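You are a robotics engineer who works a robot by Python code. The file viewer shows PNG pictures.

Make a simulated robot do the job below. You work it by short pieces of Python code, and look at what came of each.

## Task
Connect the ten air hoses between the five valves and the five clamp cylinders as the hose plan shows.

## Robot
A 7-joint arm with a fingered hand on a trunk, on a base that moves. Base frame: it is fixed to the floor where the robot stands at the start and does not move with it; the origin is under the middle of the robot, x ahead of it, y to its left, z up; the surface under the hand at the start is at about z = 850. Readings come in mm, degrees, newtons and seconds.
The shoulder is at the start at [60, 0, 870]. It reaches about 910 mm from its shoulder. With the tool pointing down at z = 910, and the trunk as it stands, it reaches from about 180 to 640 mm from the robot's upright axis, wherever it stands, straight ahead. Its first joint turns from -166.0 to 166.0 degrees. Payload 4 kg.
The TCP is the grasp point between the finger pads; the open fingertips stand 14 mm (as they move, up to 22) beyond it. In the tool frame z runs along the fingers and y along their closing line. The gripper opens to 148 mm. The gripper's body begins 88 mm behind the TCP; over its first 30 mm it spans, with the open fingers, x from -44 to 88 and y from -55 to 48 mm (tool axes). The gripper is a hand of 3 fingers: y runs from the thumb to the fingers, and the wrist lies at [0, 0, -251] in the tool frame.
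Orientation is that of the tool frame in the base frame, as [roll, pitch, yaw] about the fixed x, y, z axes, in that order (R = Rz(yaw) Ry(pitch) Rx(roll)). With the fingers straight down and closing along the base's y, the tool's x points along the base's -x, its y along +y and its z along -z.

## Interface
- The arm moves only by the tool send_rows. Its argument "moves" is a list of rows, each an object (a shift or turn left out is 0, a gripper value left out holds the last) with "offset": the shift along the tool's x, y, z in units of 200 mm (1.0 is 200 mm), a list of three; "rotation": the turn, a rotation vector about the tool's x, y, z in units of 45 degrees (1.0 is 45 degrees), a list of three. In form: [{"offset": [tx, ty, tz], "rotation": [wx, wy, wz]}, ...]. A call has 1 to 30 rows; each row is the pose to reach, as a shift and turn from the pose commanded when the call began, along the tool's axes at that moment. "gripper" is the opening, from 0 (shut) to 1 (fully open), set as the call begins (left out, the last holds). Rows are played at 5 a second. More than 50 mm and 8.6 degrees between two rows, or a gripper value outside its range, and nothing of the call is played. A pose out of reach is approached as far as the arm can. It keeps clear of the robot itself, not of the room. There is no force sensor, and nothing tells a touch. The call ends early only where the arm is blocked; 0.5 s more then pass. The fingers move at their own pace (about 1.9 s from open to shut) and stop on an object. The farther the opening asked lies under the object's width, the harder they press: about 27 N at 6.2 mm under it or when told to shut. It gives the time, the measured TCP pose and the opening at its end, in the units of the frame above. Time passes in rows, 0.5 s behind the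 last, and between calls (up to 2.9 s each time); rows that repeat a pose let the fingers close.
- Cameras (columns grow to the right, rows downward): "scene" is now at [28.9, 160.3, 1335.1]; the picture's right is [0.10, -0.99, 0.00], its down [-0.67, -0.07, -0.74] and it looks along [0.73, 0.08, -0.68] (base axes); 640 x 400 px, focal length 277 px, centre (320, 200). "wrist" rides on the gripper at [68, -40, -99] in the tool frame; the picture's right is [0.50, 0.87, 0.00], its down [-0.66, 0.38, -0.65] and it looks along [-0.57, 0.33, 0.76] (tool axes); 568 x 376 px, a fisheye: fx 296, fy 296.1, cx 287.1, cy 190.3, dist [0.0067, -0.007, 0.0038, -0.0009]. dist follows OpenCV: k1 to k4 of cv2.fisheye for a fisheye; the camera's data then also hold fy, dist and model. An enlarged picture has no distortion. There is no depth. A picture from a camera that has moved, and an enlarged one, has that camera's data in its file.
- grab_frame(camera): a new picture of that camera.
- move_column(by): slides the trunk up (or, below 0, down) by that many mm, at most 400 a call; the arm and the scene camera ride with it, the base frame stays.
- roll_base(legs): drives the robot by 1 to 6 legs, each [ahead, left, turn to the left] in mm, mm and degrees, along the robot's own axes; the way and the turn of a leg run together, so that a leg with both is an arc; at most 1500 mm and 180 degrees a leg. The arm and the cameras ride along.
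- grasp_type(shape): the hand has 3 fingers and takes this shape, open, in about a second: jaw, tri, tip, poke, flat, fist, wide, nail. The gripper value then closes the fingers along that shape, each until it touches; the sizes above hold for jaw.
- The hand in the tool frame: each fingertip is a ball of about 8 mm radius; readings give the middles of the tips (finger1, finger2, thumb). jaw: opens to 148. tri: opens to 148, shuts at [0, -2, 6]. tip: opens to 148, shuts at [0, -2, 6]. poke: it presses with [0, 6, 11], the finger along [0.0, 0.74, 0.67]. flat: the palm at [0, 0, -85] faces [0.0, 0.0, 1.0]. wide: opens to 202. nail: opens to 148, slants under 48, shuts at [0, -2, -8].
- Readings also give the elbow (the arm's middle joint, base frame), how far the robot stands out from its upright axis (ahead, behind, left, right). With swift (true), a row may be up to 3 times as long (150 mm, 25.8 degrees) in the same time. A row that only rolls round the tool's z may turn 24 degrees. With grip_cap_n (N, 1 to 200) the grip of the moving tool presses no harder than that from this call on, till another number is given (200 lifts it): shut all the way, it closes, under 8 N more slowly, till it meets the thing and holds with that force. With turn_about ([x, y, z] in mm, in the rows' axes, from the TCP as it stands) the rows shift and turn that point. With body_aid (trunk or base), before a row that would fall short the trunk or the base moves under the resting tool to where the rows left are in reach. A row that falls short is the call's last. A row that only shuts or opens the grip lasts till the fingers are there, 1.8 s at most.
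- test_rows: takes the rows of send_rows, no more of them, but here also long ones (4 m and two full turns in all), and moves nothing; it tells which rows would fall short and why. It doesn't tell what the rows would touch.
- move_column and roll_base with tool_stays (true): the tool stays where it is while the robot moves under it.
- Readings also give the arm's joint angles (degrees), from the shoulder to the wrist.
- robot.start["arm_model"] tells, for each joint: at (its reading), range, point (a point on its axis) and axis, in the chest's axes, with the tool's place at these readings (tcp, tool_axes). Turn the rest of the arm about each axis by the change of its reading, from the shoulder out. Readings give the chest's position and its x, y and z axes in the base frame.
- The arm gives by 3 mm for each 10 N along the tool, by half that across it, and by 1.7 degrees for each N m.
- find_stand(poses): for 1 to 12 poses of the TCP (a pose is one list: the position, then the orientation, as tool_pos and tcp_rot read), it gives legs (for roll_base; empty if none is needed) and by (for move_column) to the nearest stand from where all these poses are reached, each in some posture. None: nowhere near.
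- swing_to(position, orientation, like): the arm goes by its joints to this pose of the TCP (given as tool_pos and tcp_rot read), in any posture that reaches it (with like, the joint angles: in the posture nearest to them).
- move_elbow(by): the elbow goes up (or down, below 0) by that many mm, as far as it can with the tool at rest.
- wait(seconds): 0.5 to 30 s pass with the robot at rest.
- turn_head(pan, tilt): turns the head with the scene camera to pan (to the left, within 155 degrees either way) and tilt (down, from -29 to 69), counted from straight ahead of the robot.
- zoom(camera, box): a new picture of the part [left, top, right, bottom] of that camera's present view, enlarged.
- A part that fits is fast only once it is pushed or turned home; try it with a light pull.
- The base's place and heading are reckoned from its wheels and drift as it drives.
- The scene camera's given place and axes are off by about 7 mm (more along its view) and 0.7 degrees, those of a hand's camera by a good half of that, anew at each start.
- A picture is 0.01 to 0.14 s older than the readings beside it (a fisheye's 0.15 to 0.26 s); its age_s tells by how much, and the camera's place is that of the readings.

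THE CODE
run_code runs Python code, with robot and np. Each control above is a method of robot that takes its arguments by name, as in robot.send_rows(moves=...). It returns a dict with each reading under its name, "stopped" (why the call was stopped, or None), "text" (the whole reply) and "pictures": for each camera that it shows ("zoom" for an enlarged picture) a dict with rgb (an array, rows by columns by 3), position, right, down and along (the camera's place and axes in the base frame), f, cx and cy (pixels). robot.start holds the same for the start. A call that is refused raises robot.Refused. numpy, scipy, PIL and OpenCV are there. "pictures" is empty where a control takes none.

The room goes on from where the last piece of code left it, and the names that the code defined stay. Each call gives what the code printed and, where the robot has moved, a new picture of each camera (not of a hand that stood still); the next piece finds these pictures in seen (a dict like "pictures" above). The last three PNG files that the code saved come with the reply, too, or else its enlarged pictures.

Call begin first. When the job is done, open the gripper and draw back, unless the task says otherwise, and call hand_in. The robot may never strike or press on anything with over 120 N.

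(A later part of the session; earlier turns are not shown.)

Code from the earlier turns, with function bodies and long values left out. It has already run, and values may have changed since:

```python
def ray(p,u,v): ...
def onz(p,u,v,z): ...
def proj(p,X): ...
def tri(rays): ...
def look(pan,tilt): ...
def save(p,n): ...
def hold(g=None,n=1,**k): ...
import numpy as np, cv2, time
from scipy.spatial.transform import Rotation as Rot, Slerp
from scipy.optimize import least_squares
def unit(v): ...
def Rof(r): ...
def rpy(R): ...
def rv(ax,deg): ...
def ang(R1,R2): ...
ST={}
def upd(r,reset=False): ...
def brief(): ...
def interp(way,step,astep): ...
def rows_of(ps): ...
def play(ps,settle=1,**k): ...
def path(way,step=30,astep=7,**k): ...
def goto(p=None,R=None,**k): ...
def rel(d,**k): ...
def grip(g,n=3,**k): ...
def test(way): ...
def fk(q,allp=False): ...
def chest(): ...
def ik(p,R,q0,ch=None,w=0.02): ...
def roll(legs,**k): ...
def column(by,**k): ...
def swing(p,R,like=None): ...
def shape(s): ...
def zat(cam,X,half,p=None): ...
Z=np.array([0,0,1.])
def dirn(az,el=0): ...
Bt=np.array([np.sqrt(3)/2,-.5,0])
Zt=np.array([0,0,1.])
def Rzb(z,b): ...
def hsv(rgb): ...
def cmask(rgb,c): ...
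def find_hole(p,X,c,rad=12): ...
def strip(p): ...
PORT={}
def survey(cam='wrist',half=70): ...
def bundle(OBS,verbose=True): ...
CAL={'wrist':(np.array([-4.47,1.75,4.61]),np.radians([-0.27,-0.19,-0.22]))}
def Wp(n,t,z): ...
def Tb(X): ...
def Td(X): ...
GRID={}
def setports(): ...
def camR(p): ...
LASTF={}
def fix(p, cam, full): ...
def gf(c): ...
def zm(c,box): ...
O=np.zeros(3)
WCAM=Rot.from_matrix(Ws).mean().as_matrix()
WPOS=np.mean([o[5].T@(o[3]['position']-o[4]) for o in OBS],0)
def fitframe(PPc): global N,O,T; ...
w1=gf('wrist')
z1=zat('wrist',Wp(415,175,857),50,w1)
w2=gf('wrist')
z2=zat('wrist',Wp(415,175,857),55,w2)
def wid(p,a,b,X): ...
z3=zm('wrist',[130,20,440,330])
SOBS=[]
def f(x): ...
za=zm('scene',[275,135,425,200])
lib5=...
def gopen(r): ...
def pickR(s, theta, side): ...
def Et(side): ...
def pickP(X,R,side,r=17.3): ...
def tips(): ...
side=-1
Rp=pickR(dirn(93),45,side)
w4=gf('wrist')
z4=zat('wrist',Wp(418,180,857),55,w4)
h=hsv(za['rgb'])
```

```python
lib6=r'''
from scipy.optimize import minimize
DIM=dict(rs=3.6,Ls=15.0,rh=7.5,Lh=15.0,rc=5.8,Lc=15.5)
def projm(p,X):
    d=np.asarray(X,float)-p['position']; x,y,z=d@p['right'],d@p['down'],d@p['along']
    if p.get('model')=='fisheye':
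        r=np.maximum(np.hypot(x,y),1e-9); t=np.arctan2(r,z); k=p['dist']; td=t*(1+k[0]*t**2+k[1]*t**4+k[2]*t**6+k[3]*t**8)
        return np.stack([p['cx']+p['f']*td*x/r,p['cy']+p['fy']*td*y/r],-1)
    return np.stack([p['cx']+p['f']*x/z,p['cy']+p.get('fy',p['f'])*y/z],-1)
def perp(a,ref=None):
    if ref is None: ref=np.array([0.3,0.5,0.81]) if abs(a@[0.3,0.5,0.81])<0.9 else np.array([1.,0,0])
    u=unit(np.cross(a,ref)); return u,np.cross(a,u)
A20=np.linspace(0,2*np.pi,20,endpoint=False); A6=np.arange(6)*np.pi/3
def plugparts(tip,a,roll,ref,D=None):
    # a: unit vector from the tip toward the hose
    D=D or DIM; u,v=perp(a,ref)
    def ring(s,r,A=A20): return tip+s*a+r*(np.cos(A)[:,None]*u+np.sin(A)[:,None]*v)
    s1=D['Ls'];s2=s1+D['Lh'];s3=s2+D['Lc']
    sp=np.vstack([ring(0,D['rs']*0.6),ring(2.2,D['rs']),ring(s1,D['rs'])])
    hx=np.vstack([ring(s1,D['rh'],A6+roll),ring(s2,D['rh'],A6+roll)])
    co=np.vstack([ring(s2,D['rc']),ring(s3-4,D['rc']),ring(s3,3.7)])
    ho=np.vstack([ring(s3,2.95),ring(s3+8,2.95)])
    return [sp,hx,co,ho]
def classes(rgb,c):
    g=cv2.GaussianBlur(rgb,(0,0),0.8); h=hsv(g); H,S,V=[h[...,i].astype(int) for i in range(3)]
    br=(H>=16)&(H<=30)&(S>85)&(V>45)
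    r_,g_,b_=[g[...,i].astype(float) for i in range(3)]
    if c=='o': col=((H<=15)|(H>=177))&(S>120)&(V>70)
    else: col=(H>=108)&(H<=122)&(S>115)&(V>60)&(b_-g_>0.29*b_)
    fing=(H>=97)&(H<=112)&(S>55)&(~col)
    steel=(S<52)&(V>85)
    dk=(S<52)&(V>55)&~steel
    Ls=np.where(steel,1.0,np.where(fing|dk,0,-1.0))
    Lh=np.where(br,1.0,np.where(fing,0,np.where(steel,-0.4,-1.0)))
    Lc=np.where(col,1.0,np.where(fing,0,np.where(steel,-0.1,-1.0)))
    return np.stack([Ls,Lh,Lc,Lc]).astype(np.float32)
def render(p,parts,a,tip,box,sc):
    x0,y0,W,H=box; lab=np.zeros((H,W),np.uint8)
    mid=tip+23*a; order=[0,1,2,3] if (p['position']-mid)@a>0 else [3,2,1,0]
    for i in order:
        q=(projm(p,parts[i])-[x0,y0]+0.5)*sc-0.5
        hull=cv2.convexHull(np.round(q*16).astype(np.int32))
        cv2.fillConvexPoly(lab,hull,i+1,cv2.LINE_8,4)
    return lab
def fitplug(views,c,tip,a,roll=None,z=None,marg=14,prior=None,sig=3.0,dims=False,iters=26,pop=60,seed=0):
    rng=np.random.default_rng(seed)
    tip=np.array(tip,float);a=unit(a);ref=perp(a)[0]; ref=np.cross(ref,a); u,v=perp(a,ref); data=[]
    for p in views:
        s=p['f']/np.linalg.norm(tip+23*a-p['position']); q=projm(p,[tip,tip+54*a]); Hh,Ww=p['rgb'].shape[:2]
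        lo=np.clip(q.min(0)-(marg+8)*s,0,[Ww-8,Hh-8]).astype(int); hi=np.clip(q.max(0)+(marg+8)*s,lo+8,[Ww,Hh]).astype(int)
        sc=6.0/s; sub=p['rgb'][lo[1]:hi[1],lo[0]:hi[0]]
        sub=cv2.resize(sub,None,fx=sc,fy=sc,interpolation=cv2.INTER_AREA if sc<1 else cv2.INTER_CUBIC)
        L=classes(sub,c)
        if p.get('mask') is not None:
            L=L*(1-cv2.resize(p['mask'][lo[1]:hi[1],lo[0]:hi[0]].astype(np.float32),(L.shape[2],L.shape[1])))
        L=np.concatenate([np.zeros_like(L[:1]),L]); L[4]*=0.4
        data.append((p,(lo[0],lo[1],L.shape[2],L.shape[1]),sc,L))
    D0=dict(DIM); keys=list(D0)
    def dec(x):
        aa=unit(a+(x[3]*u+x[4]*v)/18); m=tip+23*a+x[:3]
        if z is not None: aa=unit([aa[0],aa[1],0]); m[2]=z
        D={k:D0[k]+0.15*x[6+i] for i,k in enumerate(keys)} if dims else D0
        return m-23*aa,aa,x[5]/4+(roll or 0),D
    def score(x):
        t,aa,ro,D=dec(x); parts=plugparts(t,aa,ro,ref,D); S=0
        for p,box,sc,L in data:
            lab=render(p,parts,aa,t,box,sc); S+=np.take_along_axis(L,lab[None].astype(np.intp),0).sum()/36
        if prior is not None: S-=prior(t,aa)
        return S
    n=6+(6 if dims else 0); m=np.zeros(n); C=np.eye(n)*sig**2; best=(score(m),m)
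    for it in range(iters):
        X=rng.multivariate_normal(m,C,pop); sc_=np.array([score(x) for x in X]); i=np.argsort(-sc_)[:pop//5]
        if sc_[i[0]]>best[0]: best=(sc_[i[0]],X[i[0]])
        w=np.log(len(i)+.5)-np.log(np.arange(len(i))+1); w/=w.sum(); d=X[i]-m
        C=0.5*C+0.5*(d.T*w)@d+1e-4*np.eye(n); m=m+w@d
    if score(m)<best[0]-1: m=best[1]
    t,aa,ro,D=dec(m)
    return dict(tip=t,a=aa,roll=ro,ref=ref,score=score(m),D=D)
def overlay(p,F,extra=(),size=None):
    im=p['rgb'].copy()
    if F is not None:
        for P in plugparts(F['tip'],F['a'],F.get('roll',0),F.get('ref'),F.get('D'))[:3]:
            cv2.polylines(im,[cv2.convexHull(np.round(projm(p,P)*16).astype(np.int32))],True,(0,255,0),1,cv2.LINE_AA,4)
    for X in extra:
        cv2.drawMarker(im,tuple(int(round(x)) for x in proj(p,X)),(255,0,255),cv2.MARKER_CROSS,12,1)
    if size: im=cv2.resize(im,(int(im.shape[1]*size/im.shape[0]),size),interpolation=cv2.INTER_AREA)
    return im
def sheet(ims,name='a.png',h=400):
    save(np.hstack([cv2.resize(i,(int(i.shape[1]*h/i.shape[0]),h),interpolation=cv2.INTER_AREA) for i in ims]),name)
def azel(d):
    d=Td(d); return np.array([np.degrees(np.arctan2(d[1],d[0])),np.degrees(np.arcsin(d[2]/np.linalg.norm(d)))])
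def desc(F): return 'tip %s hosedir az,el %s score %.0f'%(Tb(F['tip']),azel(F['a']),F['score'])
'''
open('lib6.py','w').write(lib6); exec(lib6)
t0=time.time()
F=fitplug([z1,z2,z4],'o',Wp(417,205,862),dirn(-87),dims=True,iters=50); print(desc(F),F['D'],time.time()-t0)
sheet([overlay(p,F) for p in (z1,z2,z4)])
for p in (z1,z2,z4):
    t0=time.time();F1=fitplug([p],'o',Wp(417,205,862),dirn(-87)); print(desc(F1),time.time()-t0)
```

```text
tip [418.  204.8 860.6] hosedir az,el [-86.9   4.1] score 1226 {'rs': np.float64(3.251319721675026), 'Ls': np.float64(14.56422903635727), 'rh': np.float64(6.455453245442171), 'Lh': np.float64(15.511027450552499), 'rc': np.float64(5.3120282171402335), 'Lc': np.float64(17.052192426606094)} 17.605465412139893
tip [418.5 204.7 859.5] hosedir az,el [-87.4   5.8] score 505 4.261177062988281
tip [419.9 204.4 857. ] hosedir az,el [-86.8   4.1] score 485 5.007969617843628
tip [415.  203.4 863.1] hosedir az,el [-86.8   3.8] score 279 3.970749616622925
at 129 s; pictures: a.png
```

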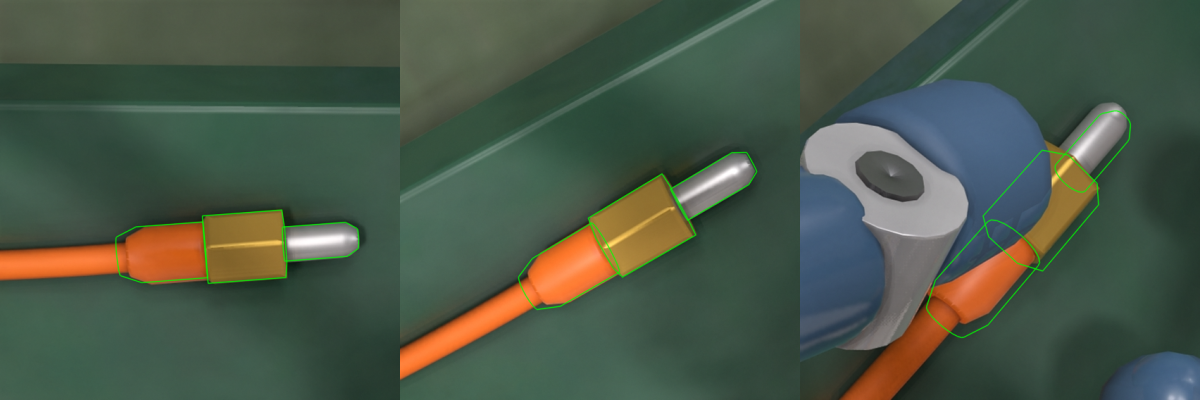

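```python
DIM.update(rs=3.45,Ls=15.0,rh=6.9,Lh=15.0,rc=5.6,Lc=15.5)
X=F['tip']+36.5*F['a']; print(Tb(X)); X[2]=865.5
Rp=pickR(-F['a'],45,side)
grip(gopen(22))
goto(pickP(X+12*Z,Rp,side,16),Rp,step=15,settle=2); brief(); print(Tb(tips()))
goto(pickP(X+2*Z,Rp,side,16),Rp,step=4,settle=2); brief(); print(Tb(tips()))
w5=gf('wrist'); z5=zat('wrist',F['tip']+20*F['a'],60,w5)
s5=zat('scene',F['tip']+20*F['a'],30)
F5=fitplug([z5],'o',F['tip'],F['a']); print(desc(F5))
sheet([overlay(z5,F),overlay(s5,F)],h=568)
```

```text
[420.  168.4 863.2]
t 130.8 pos [349.8 284.6 887.6] err [-1.9 -0.   0.2] aerr 0.1 gap 29.6 q [  43.7   55.1  -17.4   94.5   33.5   78.9 -113.9] base [-28.7, 419.7, 16.3] chest 1150.4 stop None
[[416.4 190.3 899.1]
 [437.6 166.8 876.3]
 [399.2 165.  875.9]]
t 131.9 pos [350.2 284.5 879.2] err [-1.5 -0.1  1.8] aerr 0.1 gap 29.6 q [  44.    56.5  -17.    93.8   33.7   78.3 -114.1] base [-28.7, 419.7, 16.3] chest 1150.4 stop None
[[416.8 190.1 890.7]
 [438.  166.6 867.9]
 [399.6 164.8 867.5]]
tip [417.2 202.7 859.3] hosedir az,el [-84.1  -0.4] score 439
at 132 s; pictures: scene, wrist, a.png
```

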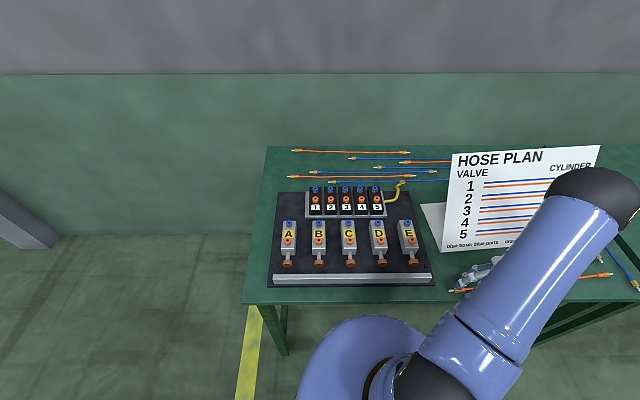

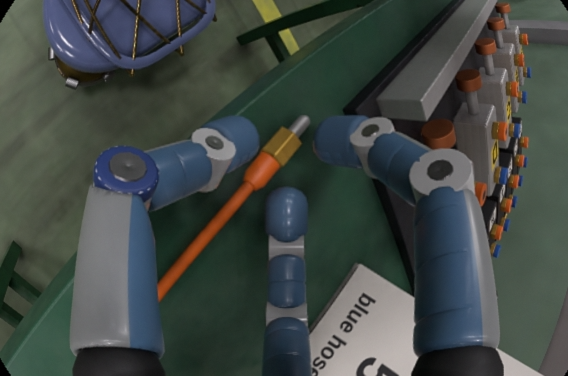

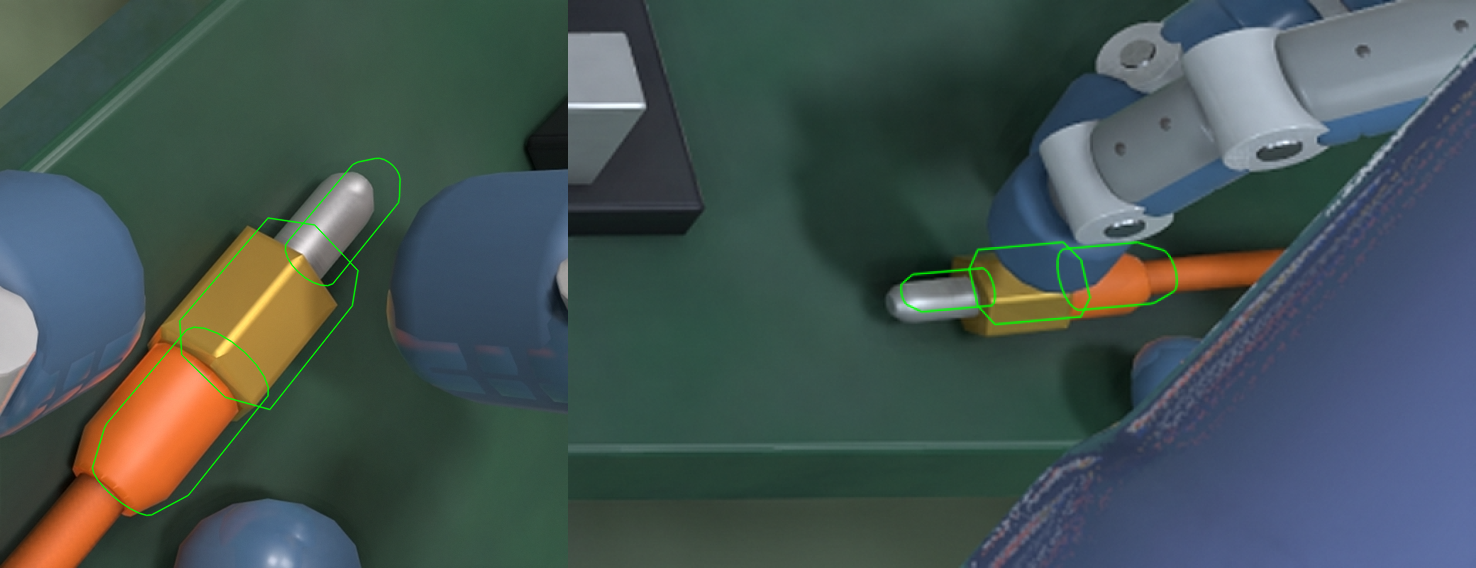

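```python
F6=fitplug([z5,s5],'o',F['tip']-4*Z,dirn(-87),dims=True,iters=40); print(desc(F6),{k:round(float(v),2) for k,v in F6['D'].items()})
sheet([overlay(p,F6) for p in (z5,s5,z1,z4)],h=350)
for p in (w1,w2,w4,w5): print(Tb(p['position']),Tb(p['toolp']))
print(Tb(ST['p']),Tb(ST['cp']))
```

```text
tip [418.6 204.8 854.3] hosedir az,el [-84.3   1.9] score 907 {'rs': 3.22, 'Ls': 15.04, 'rh': 7.8, 'Lh': 15.56, 'rc': 6.09, 'Lc': 17.11}
[ 325.9  186.  1054.7] [399.1 187.3 959.8]
[ 327.5  202.9 1026. ] [391.6 167.7 931.1]
[ 353.4  125.3 1004.6] [415.6 169.9 912.5]
[358.1 122.6 970.1] [420.  167.7 878. ]
[418.4 170.1 879.2] [419.9 169.8 877.4]
at 132 s; pictures: a.png
```

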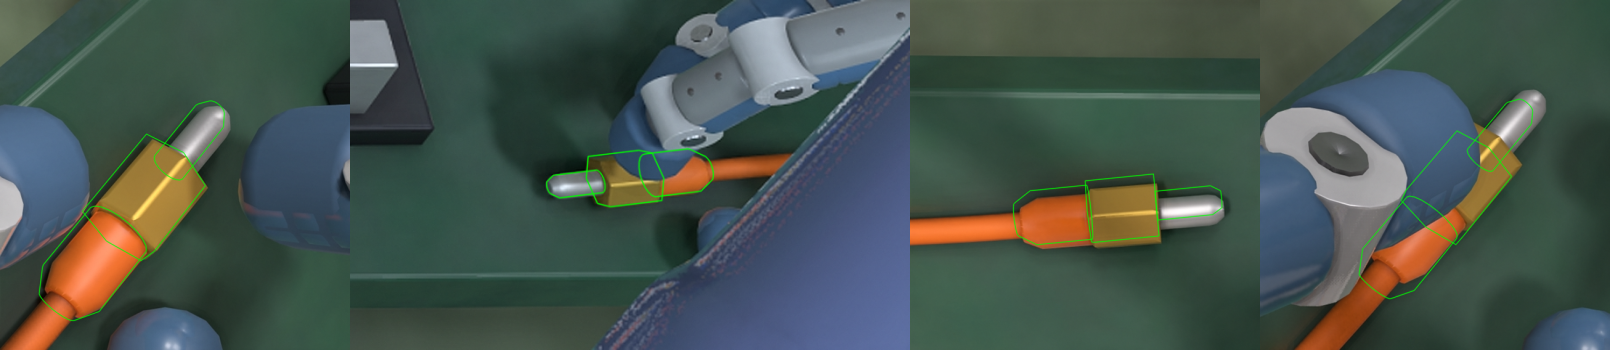

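```python
goto(ST['cp']+100*Z,gripper=1.0); 
goto(Wp(480,400,1030),Rzb(-Z,dirn(180))); brief()
CD=[]
def portobs(cam='wrist',half=75,maxz=4,keys=None,rad=12,p=None):
    p=p or gf(cam); done=set(); out={}
    H,W=p['rgb'].shape[:2]; nz=0
    ks=sorted(keys or PORT,key=lambda k:np.linalg.norm(proj(p,PORT[k])-[W/2,H/2]))
    for k in ks:
        X=PORT[k]
        if k in done or nz>=maxz: continue
        u,v=proj(p,X)
        if not(20<u<W-20 and 10<v<H-10) or (X-p['position'])@p['along']<30: continue
        z=zat(cam,X,half,p); done.add(k); nz+=1
        for k2 in ks:
            if k2 in out: continue
            h=find_hole(z,PORT[k2],k2[1],rad)
            if h is not None: out[k2]=ray(z,*h); done.add(k2)
    return p,out
def pnp(p,out,sp=3.0,sa=1.0):
    c=p['position']; ks=list(out); D=np.array([out[k][1] for k in ks]); P=np.array([PORT[k] for k in ks])
    def f(x): return np.r_[(np.cross(P-c-x[:3],D@Rot.from_rotvec(np.radians(x[3:])).as_matrix().T)/0.1).ravel(),x[:3]/sp,x[3:]/sa]
    s=least_squares(f,np.zeros(6),loss='soft_l1'); return s.x,np.sqrt(np.mean(s.fun[:-6]**2))*0.1
ctr=Wp(660,490,914)
for zaz,zel,baz,bel in [(0,-90,180,0),(0,-55,0,35),(0,-50,90,0),(90,-50,180,0),(90,-50,90,40),(-90,-55,180,0),(-90,-55,-90,35),(180,-70,180,-20),(0,-55,-90,0),(0,-90,-90,0),(0,-90,135,0)]:
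    R=Rzb(dirn(zaz,zel),dirn(baz,bel)); al=R@WCAM[:,2]
    cam=ctr-al*290
    p=cam-R@WPOS
    if p[2]<1010: p[2]=1010
    q,e=ik(p,R,ST['q'])
    print(zaz,zel,baz,Tb(p),q,round(e,1))
```

```text
t 135.7 pos [ 343.3  521.7 1032.2] err [ 0.2 -0.7  2.2] aerr 0.2 gap 148.2 q [ -5.1   4.7  -6.1 129.4   0.5  45.7 -61.7] base [-28.7, 419.7, 16.3] chest 1149.0 stop None
0 -90 180 [ 548.7  490.3 1034.3] [-14.3  16.1  -2.1 113.5   0.7  50.5 -48.6] 0.0
0 -55 0 [ 682.2  489.7 1076.4] [-63.8  26.6 -62.2 115.8  50.7  21.9  88.3] 0.1
0 -50 90 [ 582.9  601.3 1010. ] [-32.2  16.8   5.  132.4  82.1 -24.  -22.6] 0.0
90 -50 180 [ 548.7  412.9 1010. ] [  25.    27.8    4.7  113.1   40.    62.3 -107.5] 0.0
90 -50 90 [ 660.3  498.  1077.7] [ 5.1 33.3 -3.3 88.9 44.1 71.5  1.8] 0.0
-90 -55 180 [ 548.7  559.2 1012.4] [-45.9  35.7 -11.5  95.9 -22.6  71.7 -13.5] 0.0
-90 -55 -90 [ 659.7  467.8 1076.4] [ -23.    38.2   -0.5   77.9  -32.3   80.3 -117.7] 0.0
180 -70 180 [ 596.5  490.3 1065.1] [-11.   35.1  -2.3  79.8   4.2  85.  -52.7] 0.0
0 -55 -90 [ 590.8  378.7 1012.4] [   0.5    9.6   -4.8  139.   -47.3   -5.2 -106.9] 0.0
0 -90 -90 [ 659.7  378.7 1034.3] [  11.8   31.9   12.8   89.1   -7.8   59.9 -147.4] 0.0
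0 -90 135 [ 581.5  568.9 1034.3] [-29.2  24.2  -9.9 101.4   4.9  54.8   1.9] 0.0
at 136 s; pictures: scene, wrist
```

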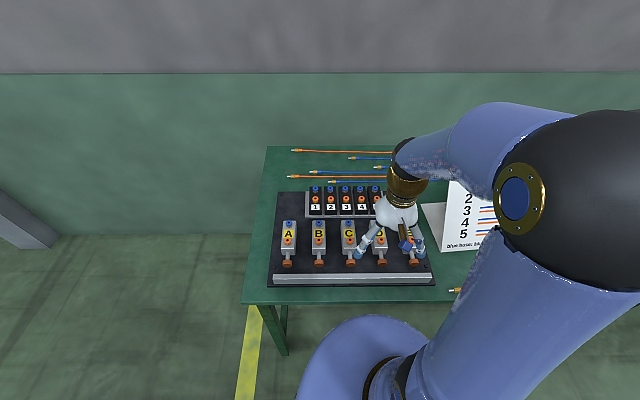

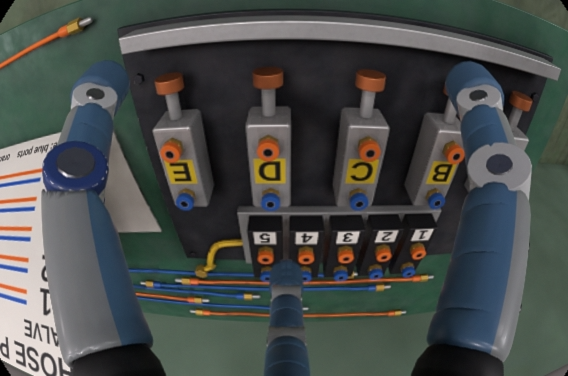

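```python
ctr=Wp(660,490,914)
for zaz,zel,baz in [(0,-90,180),(90,-52,180),(90,-52,100),(0,-90,135),(-90,-52,180),(-90,-55,260),(0,-90,250),(180,-65,180),(0,-75,180)]:
    R=Rzb(dirn(zaz,zel),dirn(baz)); al=R@WCAM[:,2]
    p=ctr-al*280-R@WPOS
    p[2]=max(p[2],1020)
    for j in range(2):
        goto(p+j*np.array([8,-9,7.]),R,settle=3)
        upd(robot.wait(seconds=0.5))
        w,out=portobs(half=85,maxz=3)
        if len(out)<5: print('few',len(out)); continue
        x,e=pnp(w,out)
        c,C=chest(); a,B=fk(ST['q'])
        CD.append(dict(x=x,w=strip(w),p=ST['p'].copy(),R=ST['R'].copy(),cp=ST['cp'].copy(),cR=ST['cR'].copy(),fp=c+C@a,fR=C@B,out=out))
        print(zaz,zel,baz,len(out),'dpos',Td(x[:3]),'drot',np.round(x[3:],2).tolist(),'e %.2f'%e,'| cam-tool',Td(w['toolp']-ST['p']),'cmd-tool',Td(ST['cp']-ST['p']),'fk-tool',Td(c+C@a-ST['p']))
```

```text
0 -90 180 13 dpos [-0.3 -0.  -0.2] drot [0.07, 0.03, -0.04] e 0.03 | cam-tool [-0.1  0.3 -0.7] cmd-tool [ 0.5  2.4 -3.9] fk-tool [-1.4  0.1 -0.8]
0 -90 180 13 dpos [-1.6 -0.  -0.1] drot [0.04, 0.05, 0.06] e 0.03 | cam-tool [ 1.5 -0.5 -0.3] cmd-tool [ 0.3  2.1 -3. ] fk-tool [-0.9 -0.9 -0.5]
90 -52 180 17 dpos [-1.6 -1.5  0.3] drot [-0.02, -0.1, -0.02] e 0.03 | cam-tool [ 1.6  0.1 -1.5] cmd-tool [-0.3  1.  -2.6] fk-tool [-0.4  0.5 -0.5]
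90 -52 180 16 dpos [-1.3 -1.2 -0.8] drot [0.04, -0.04, -0.08] e 0.04 | cam-tool [ 1.8 -0.3  0.3] cmd-tool [ 0.9  0.9 -0.2] fk-tool [ 0.3 -0.1  0.3]
90 -52 100 10 dpos [-0.1 -1.8  0.9] drot [-0.15, 0.0, -0.06] e 0.06 | cam-tool [ 1.7  0.9 -1.4] cmd-tool [ 0.2  0.7 -0.4] fk-tool [-1.  -1.  -0.9]
90 -52 100 11 dpos [-0.1 -0.5  0.3] drot [0.02, -0.12, 0.11] e 0.04 | cam-tool [ 1.9  0.4 -0.4] cmd-tool [ 1.1  2.1 -0.5] fk-tool [-0.   0.1 -0.3]
0 -90 135 10 dpos [0.3 1.1 0.8] drot [0.02, 0.1, -0.02] e 0.03 | cam-tool [ 0.2  0.  -0.3] cmd-tool [ 0.7 -1.5 -0.4] fk-tool [-1.1 -0.2  0.8]
0 -90 135 11 dpos [-0.3  1.1  0.2] drot [-0.01, -0.09, 0.03] e 0.04 | cam-tool [ 0.7 -0.4 -0.7] cmd-tool [ 0.1 -1.2 -0.5] fk-tool [-1.  -0.6  0.1]
-90 -52 180 18 dpos [-0.   1.9  0.1] drot [0.05, 0.08, 0.09] e 0.03 | cam-tool [ 1.2  0.2 -1.6] cmd-tool [ 2.   0.6 -1.2] fk-tool [ 0.8  0.6 -0. ]
-90 -52 180 16 dpos [-1.2  1.1 -0.1] drot [-0.05, 0.04, 0.01] e 0.03 | cam-tool [ 2.4  0.6 -1.7] cmd-tool [ 1.6 -0.1  0. ] fk-tool [ 0.1  0.3 -0.6]
-90 -55 260 10 dpos [-0.9  0.1  0.6] drot [0.1, -0.03, -0.02] e 0.03 | cam-tool [ 0.3 -1.3 -1.3] cmd-tool [ 0.4 -0.2 -1.6] fk-tool [-1.3 -0.4 -0.8]
-90 -55 260 10 dpos [-1.3 -0.3  0.4] drot [0.17, 0.14, -0.07] e 0.09 | cam-tool [ 1.8 -1.1 -0.7] cmd-tool [ 1.2  0.2 -1. ] fk-tool [-1.1 -0.3 -0.5]
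0 -90 250 15 dpos [-1.6  0.7 -0.7] drot [0.09, 0.12, -0.11] e 0.05 | cam-tool [ 0.2 -3.6 -0. ] cmd-tool [-1.1 -1.4 -0.7] fk-tool [-2.  -1.5 -0.1]
0 -90 250 14 dpos [-0.5 -0.8 -0.1] drot [0.15, 0.11, 0.01] e 0.04 | cam-tool [ 0.8 -2.2 -1. ] cmd-tool [ 1.6 -1.  -1.5] fk-tool [-0.5 -1.3  0. ]
180 -65 180 7 dpos [-0.   0.3 -0.9] drot [0.17, -0.04, -0.04] e 0.03 | cam-tool [ 0.7 -0.6  1.9] cmd-tool [ 1.3 -0.2  1.5] fk-tool [-0.3  0.5  0.9]
180 -65 180 7 dpos [0.5 0.5 0.5] drot [0.12, -0.05, 0.01] e 0.04 | cam-tool [-1.1 -0.3 -0.5] cmd-tool [-0.3  0.6  0.2] fk-tool [-1.9  0.2  0.2]
0 -75 180 13 dpos [-1.2  1.1 -0.2] drot [0.08, 0.07, 0.09] e 0.03 | cam-tool [ 0.9 -1.3 -1.2] cmd-tool [ 0.6 -0.3 -2.5] fk-tool [-0.1 -0.6 -0.6]
0 -75 180 13 dpos [-1.6  0.3  1.2] drot [0.07, -0.02, -0.01] e 0.04 | cam-tool [ 1.8 -0.6 -2.5] cmd-tool [ 2.1 -0.6 -1.5] fk-tool [ 0.5 -0.4 -0.3]
at 174 s; pictures: scene, wrist, 372_zoom.png, 373_zoom.png, 374_zoom.png
```

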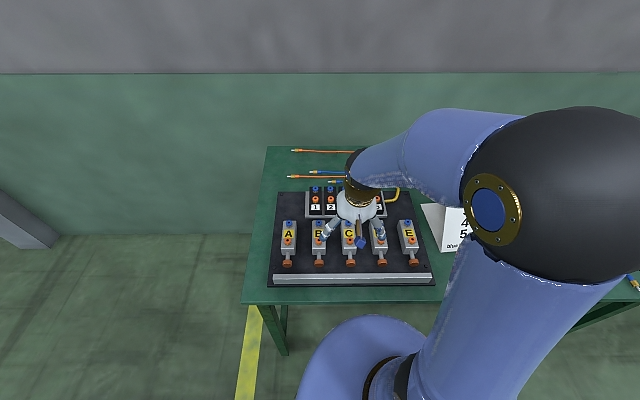

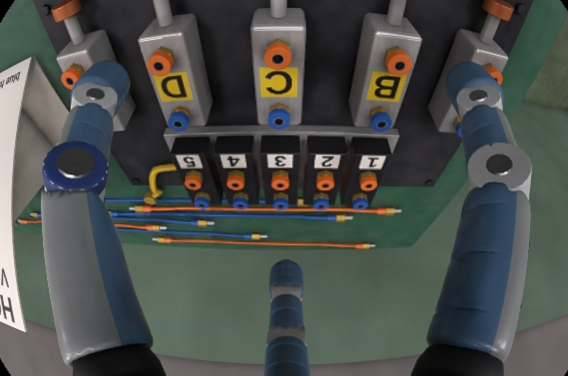

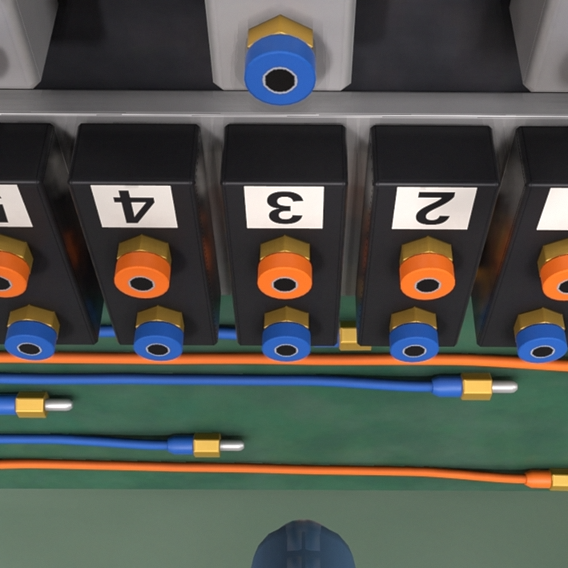

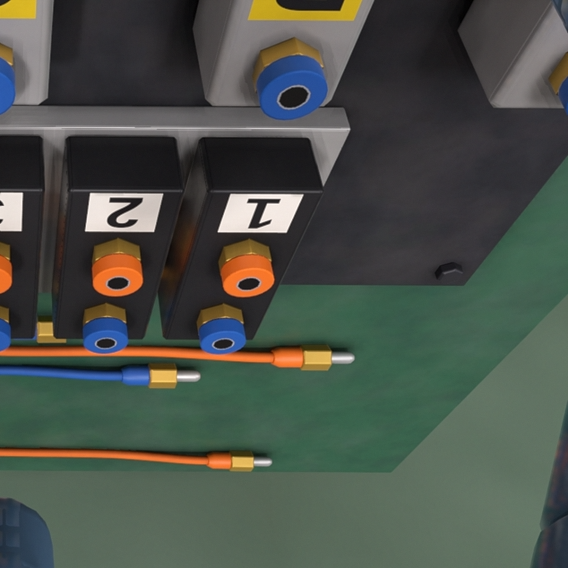

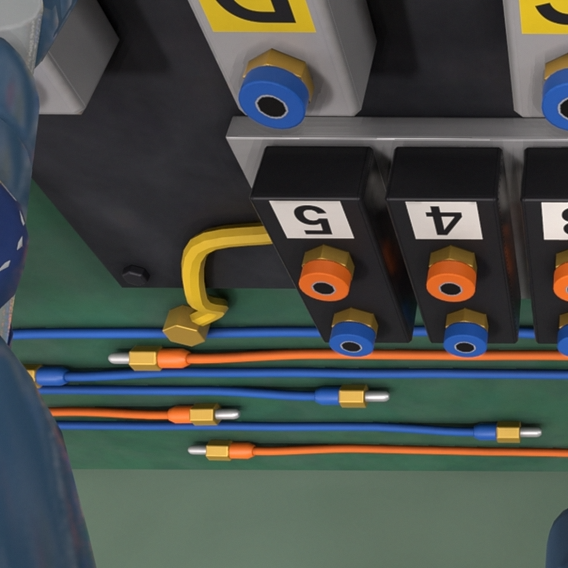

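```python
for src in ('cam','tool','avg'):
    A_=[];b_=[]
    for d in CD:
        R=d['w']['toolR']; tc=d['w']['position']+d['x'][:3]
        tp={'cam':d['w']['toolp'],'tool':d['p'],'avg':(d['w']['toolp']+d['p'])/2}[src]
        A_.append(np.hstack([R,np.eye(3)])); b_.append(tc-tp)
    A_=np.vstack(A_);b_=np.concatenate(b_); x=np.linalg.lstsq(A_,b_,rcond=None)[0]
    print(src,np.round(x,2).tolist(),(A_@x-b_).reshape(-1,3).std(0).round(2).tolist())
print((WPOS+CAL['wrist'][0]).round(2).tolist())
print('rot in tool',np.mean([d['w']['toolR'].T@d['x'][3:] for d in CD],0).round(3).tolist(),'world',np.mean([d['x'][3:] for d in CD],0).round(3).tolist())
def corr(p,x):
    p=dict(p); D=Rot.from_rotvec(np.radians(x[3:])).as_matrix(); p['position']=p['position']+x[:3]
    for k in ('right','down','along'): p[k]=D@p[k]
    return p
VV=[]
for p,R in [(Wp(690,560,1000),Rzb(dirn(0,-80),dirn(180))),(Wp(740,600,1020),Rzb(dirn(0,-55),dirn(90))),(Wp(740,520,1020),Rzb(dirn(30,-60),dirn(250)))]:
    goto(p,R,settle=3); w,out=portobs(half=85,maxz=3); x,e=pnp(w,out); print(len(out),x,e)
    VV.append(corr(zat('wrist',Wp(861,657,857),47,w),x))
sheet([overlay(p,None,[Wp(861,680,857)]) for p in VV])
```

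```text
cam [63.99, -37.59, -96.56, -0.22, -0.28, -1.79] [0.44, 0.58, 0.62]
tool [65.09, -37.74, -96.45, 1.68, -0.53, -2.61] [0.68, 0.59, 0.48]
avg [64.54, -37.66, -96.5, 0.73, -0.4, -2.2] [0.41, 0.42, 0.35]
[63.17, -37.72, -94.53]
rot in tool [-0.069, -0.017, -0.013] world [0.053, 0.015, -0.003]
7 [-1.2 -0.2 -0.7  0.  -0.1 -0. ] 0.008978868671119874
9 [-0.4  1.3 -0.7 -0.  -0.1 -0.2] 0.019235730502656485
3 [-0.7 -0.6 -1.2 -0.1  0.1 -0.2] 0.005147044259489541
at 185 s; pictures: scene, wrist, a.png
```

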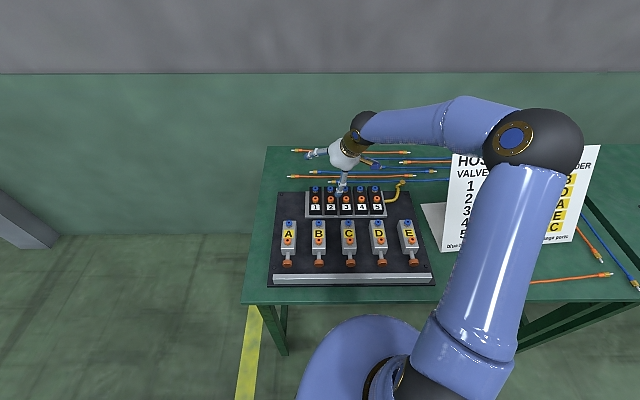

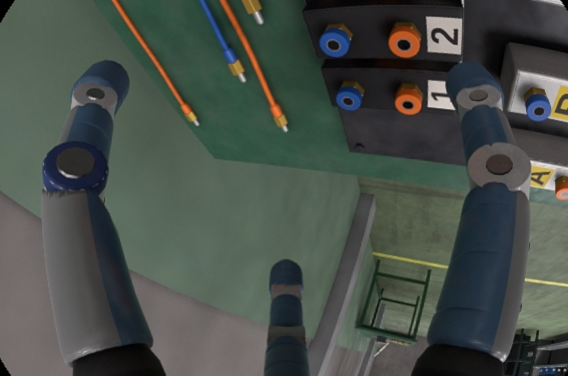

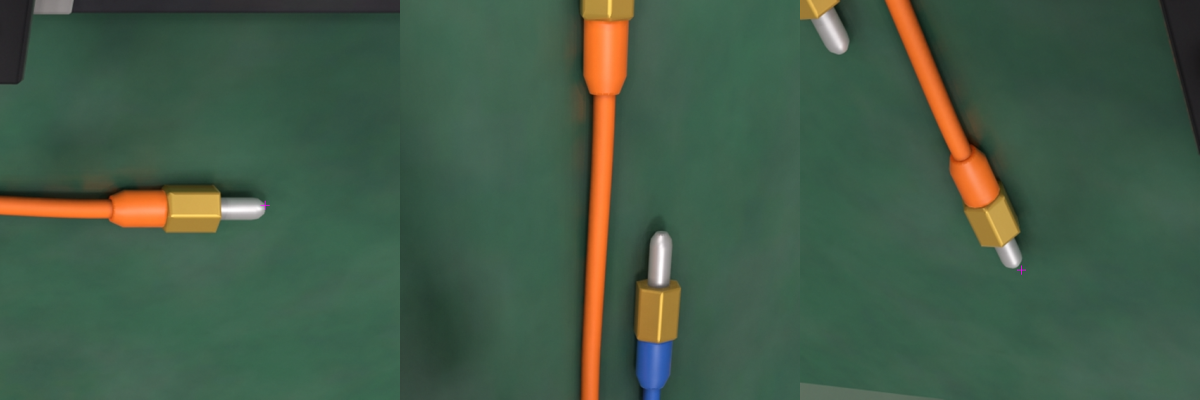

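```python
CAMC=np.array([64.5,-37.7,-96.5]); WPOS=np.array([68.0,-39.5,-99.1])
CAL['wrist']=(CAMC-WPOS,np.radians([-0.33,-0.21,-0.23]))
for k in GRID: GRID[k][2]=916.0
O=O+np.array([-0.7,0.4,0]); setports()
s=least_squares(f,np.zeros(6)); print(s.x[:3],np.degrees(s.x[3:]/500).round(2).tolist(),np.sqrt(np.mean(s.fun**2)))
SC2=(CAL['scene'][0]+s.x[:3],CAL['scene'][1]+s.x[3:]/500)
def f2(x):
    res=[]
    for k,h,z in SOBS:
        c,d=ray(z,*h); R=z['toolR']
        res.append(np.cross(PORT[k]-c-R@x[:3],R@Rot.from_rotvec(x[3:]/500).as_matrix()@R.T@d))
    return np.r_[np.concatenate(res),x*0.03]
s=least_squares(f2,np.zeros(6)); CAL['scene']=(s.x[:3],s.x[3:]/500); print(CAL)
V2=[dict(p,position=p['position']+[-0.7,0.4,2]) for p in VV]
DIM.update(rs=3.5,Ls=15.0,rh=7.8,Lh=16.0,rc=6,Lc=16)
Fo=fitplug([V2[0],V2[2]],'o',Wp(861,680,857),dirn(-90),dims=True,iters=50,sig=2); print(desc(Fo),{k:round(float(v),2) for k,v in Fo['D'].items()})
sheet([overlay(p,Fo) for p in (V2[0],V2[2])],h=568)
```

```text
[-6.2 -0.8  2.2] [-0.06, 0.19, 0.01] 0.2473514155688431
{'wrist': (array([-3.5,  1.8,  2.6]), array([-0., -0., -0.])), 'scene': (array([-6.2, -0.8,  2.2]), array([-0.,  0.,  0.]))}
tip [865.3 681.  856.5] hosedir az,el [-91.1   0.7] score 968 {'rs': 3.43, 'Ls': 15.05, 'rh': 7.0, 'Lh': 15.93, 'rc': 5.59, 'Lc': 17.05}
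at 185 s; pictures: a.png
```

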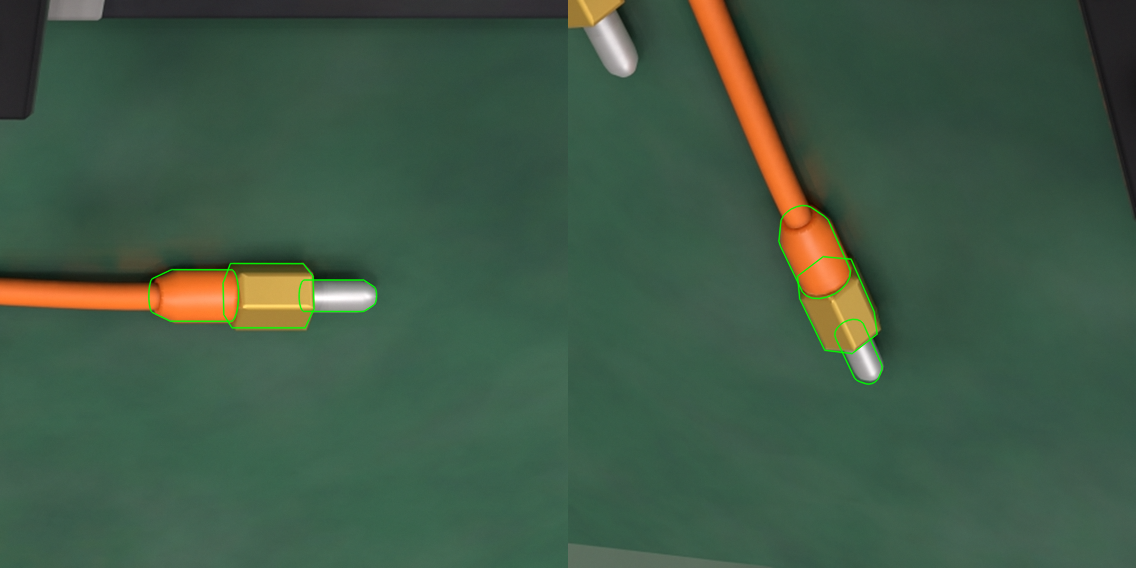

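```python
DIM.update(rs=3.45,Ls=15.0,rh=7.05,Lh=16.0,rc=5.6,Lc=16.0)
lib7=r'''
def gf(c):
    p=robot.grab_frame(camera=c)['pictures'][c]; LASTF[c]=strip(p); return fix2(p,c)
def fix2(p,c):
    p=fix(p,c,LASTF[c])
    if c=='wrist':
        d=(ST['p']-p['toolp'])
        if np.linalg.norm(d)<6: p['position']=p['position']+d/2; p['toolp']=p['toolp']+d/2
    return p
def zm(c,box): return fix2(robot.zoom(camera=c,box=[int(round(b)) for b in box])['pictures']['zoom'],c)
def anchor(w=None):
    w=w or gf('wrist'); ST['cp']=w['toolp'].copy(); ST['cR']=Rot.from_matrix([w['toolR'],ST['R']]).mean().as_matrix(); return w
def fine(p,R,**k):
    goto(p,R,settle=2,**k); anchor(); goto(p,R,settle=1); return gf('wrist')
def intool(F,w): return w['toolR'].T@(F['tip']-w['toolp']), w['toolR'].T@F['a']
'''
open('lib7.py','w').write(lib7); exec(lib7)
side=-1; Rp=pickR(dirn(94),45,side)
goto(Wp(500,400,1060),Rzb(-Z,dirn(180)),gripper=gopen(22)); brief()
path([(Wp(410,200,980),Rp)])
F=dict(tip=Wp(418.5,204.5,856.7),a=dirn(-86))
X=F['tip']+37*F['a']
w=fine(pickP(X+14*Z,Rp,side,16),Rp); brief()
z5=zat('wrist',F['tip']+22*F['a'],55,w); s5=zat('scene',F['tip']+22*F['a'],30)
F=fitplug([z5,s5],'o',F['tip'],F['a']); print(desc(F))
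F=fitplug([z5],'o',F['tip'],F['a'],z=856.7); print(desc(F))
sheet([overlay(z5,F),overlay(s5,F)]); print(Tb(tips()))
```

```text
t 187.6 pos [ 360.4  526.7 1058.9] err [-1.1 -1.8 -1.1] aerr 0.2 gap 28.1 q [ 42.5   6.7  43.9 123.6  -5.8  51.7 -55.8] base [-28.7, 419.7, 16.3] chest 1149.3 stop None
t 192.9 pos [352.4 283.7 880. ] err [ 0.1 -0.9 -0.6] aerr 0.2 gap 28.9 q [ 70.2  57.   19.7  93.3   6.1  71.1 -91.7] base [-28.7, 419.7, 16.3] chest 1149.3 stop None
tip [419.2 205.4 856. ] hosedir az,el [-85.1   1.3] score 1024
tip [419.1 205.4 856.7] hosedir az,el [-84.8   0. ] score 485
[[420.  188.  891. ]
 [439.8 166.3 868.1]
 [401.9 163.5 867.6]]
at 193 s; pictures: scene, wrist, a.png
```

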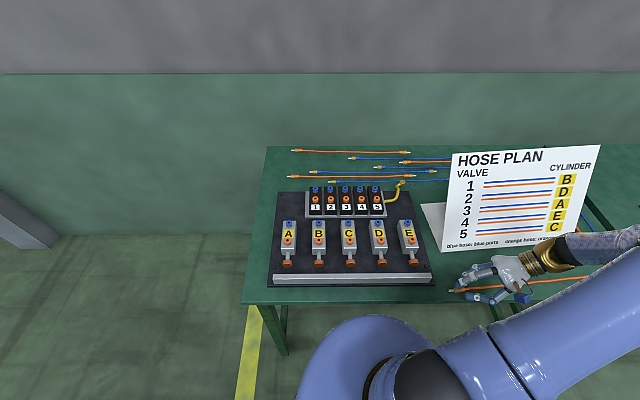

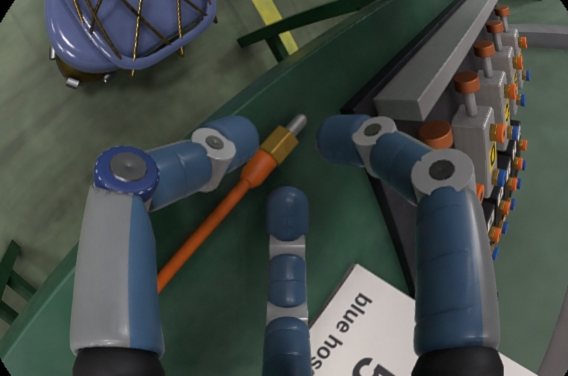

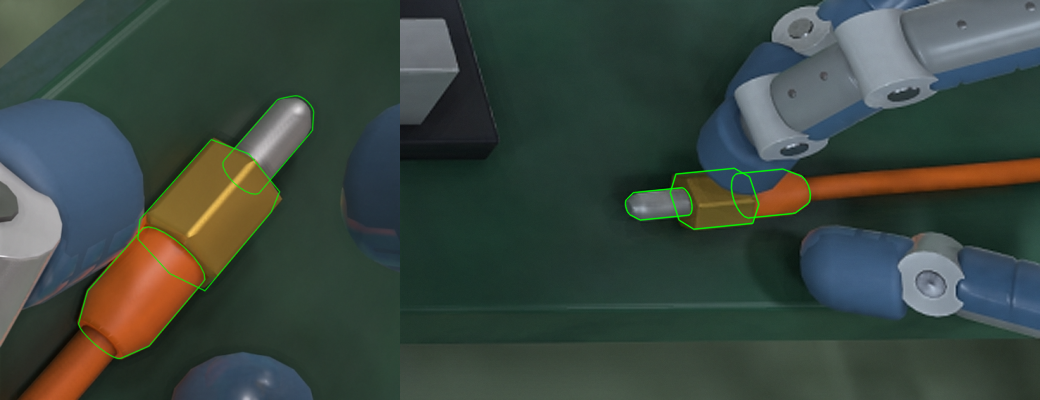

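```python
X=F['tip']+37*F['a']; Rp=pickR(-F['a'],45,side)
grip(gopen(20))
for dz in (8,5,3.5):
    goto(pickP(X+dz*Z,Rp,side,16),Rp,step=4,settle=2); brief(); print(Tb(tips()).round(1).tolist())
ims=[]
for g in (gopen(14.5),gopen(12),0):
    grip(g,4); brief(); print(ST['r']['fingertips'],Tb(tips()).round(1).tolist())
    w=gf('wrist'); ims.append(zat('wrist',X-8*F['a'],60,w)['rgb'])
sheet(ims); s5=zat('scene',F['tip']+22*F['a'],30); save(s5,'b.png')
```

```text
t 194.7 pos [351.8 286.  876.5] err [-1.5  0.1  1.9] aerr 0.5 gap 25.0 q [ 69.7  57.6  19.6  93.1   5.6  70.7 -91.9] base [-28.7, 419.7, 16.3] chest 1149.3 stop None
[[418.9, 189.1, 885.8], [438.3, 168.9, 865.5], [403.6, 166.6, 864.9]]
t 195.4 pos [353.7 284.6 872.1] err [ 0.4 -1.3  0.5] aerr 0.5 gap 25.0 q [ 69.5  58.1  19.6  92.6   5.6  70.6 -91.9] base [-28.7, 419.7, 16.3] chest 1149.3 stop None
[[420.3, 187.2, 881.4], [439.7, 167.0, 861.1], [405.0, 164.7, 860.5]]
t 196.1 pos [354.  285.1 872. ] err [ 0.7 -0.8  1.9] aerr 0.5 gap 25.0 q [ 69.6  58.2  19.5  92.7   5.5  70.5 -92. ] base [-28.7, 419.7, 16.3] chest 1149.3 stop None
[[420.7, 187.6, 881.3], [440.2, 167.4, 861.0], [405.5, 165.1, 860.4]]
t 197.6 pos [354.  285.1 871.9] err [ 0.7 -0.8  1.8] aerr 0.5 gap 12.7 q [ 69.6  58.2  19.5  92.7   5.5  70.5 -92. ] base [-28.7, 419.7, 16.3] chest 1149.3 stop None
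[[13.3, 6.8, 4.6], [-12.6, 6.5, 6.5], [0.5, -15.2, 7.2]] [[420.9, 182.7, 879.2], [434.7, 169.2, 861.9], [409.4, 167.9, 861.7]]
t 199.3 pos [354.1 285.  872.3] err [ 0.8 -0.9  2.2] aerr 0.5 gap 10.0 q [ 69.6  58.1  19.5  92.7   5.5  70.5 -92. ] base [-28.7, 419.7, 16.3] chest 1149.3 stop None
[[6.3, 3.4, 2.6], [-7.4, 6.9, 3.4], [0.2, -9.4, 4.5]] [[422.1, 175.8, 875.5], [432.5, 170.0, 867.8], [414.6, 168.2, 865.9]]
t 200.3 pos [354. 285. 872.] err [ 0.7 -0.9  1.9] aerr 0.5 gap 9.9 q [ 69.6  58.1  19.5  92.7   5.5  70.5 -92. ] base [-28.7, 419.7, 16.3] chest 1149.3 stop None
[[5.4, 2.0, 2.3], [-6.5, 7.3, 4.5], [0.2, -9.4, 4.5]] [[421.3, 174.5, 874.4], [432.1, 171.5, 867.4], [414.5, 168.2, 865.6]]
at 200 s; pictures: scene, wrist, a.png, b.png
```

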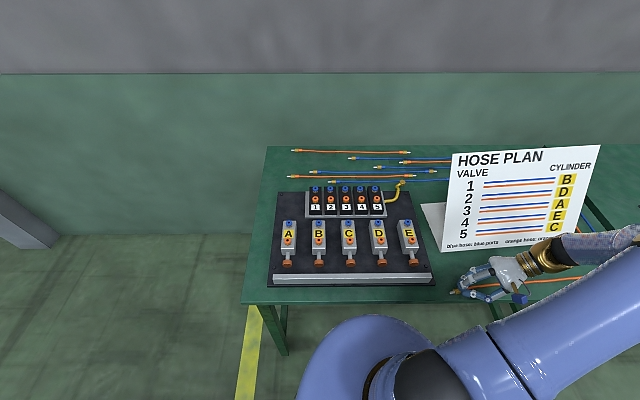

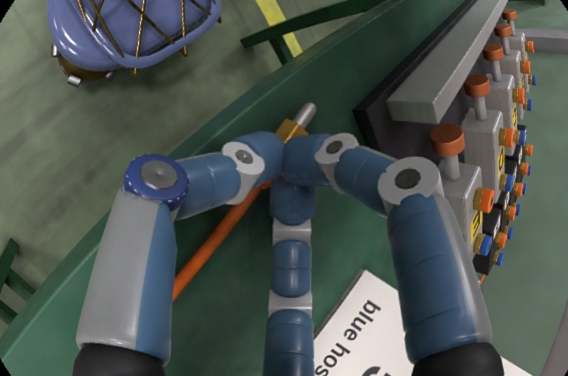

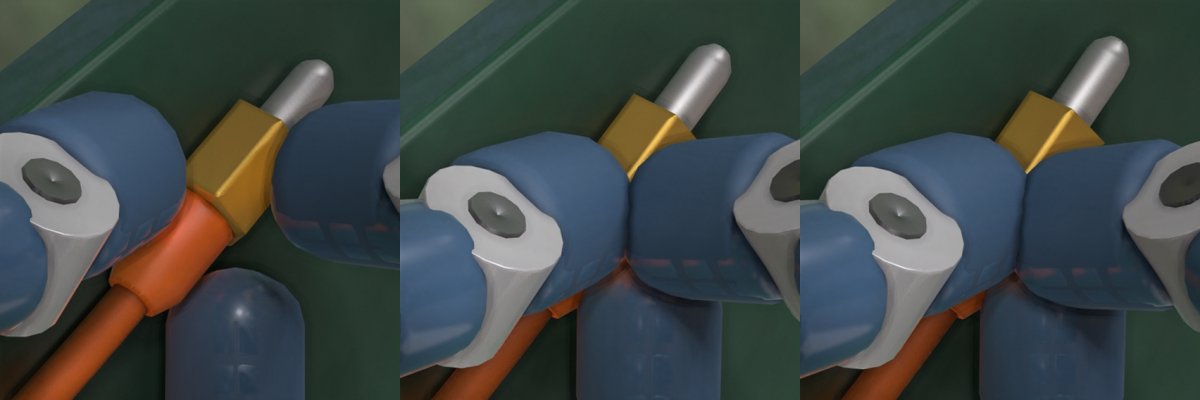

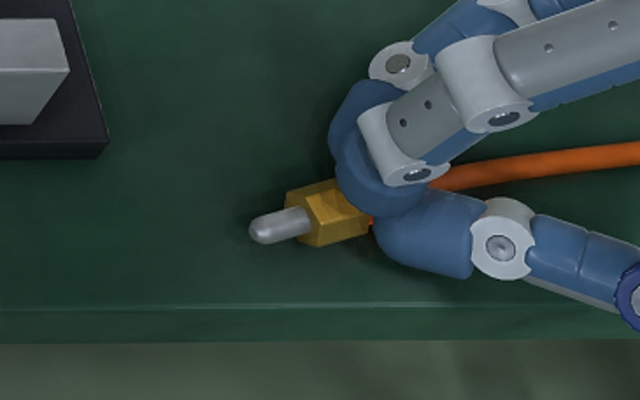

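```python
w=gf('wrist'); z6=zat('wrist',X-8*F['a'],60,w)
F6=fitplug([z6,s5],'o',F['tip'],unit(F['a']+0.2*Z)); print(desc(F6),intool(F6,w))
rel([0,0,25],step=5); brief(); print(ST['r']['fingertips'])
w=gf('wrist'); z7=zat('wrist',X-8*F['a']+20*Z,60,w); s7=zat('scene',F['tip']+22*F['a']+20*Z,35)
sheet([overlay(z6,F6),overlay(s5,F6)]); sheet([z7['rgb'],s7['rgb']],'b.png')
```

```text
tip [410.9 205.3 860.5] hosedir az,el [-72.9  -8.6] score 482 (array([20.7,  2. , 34.6]), array([-0.8, -0.2, -0.6]))
t 201.7 pos [353.7 286.3 897.1] err [0.4 0.4 2. ] aerr 0.6 gap 9.9 q [ 70.   54.7  20.2  93.9   6.2  72.5 -91.3] base [-28.7, 419.7, 16.3] chest 1149.3 stop None
[[5.4, 2.0, 2.3], [-6.5, 7.3, 4.5], [0.2, -9.4, 4.5]]
at 202 s; pictures: scene, wrist, a.png, b.png
```

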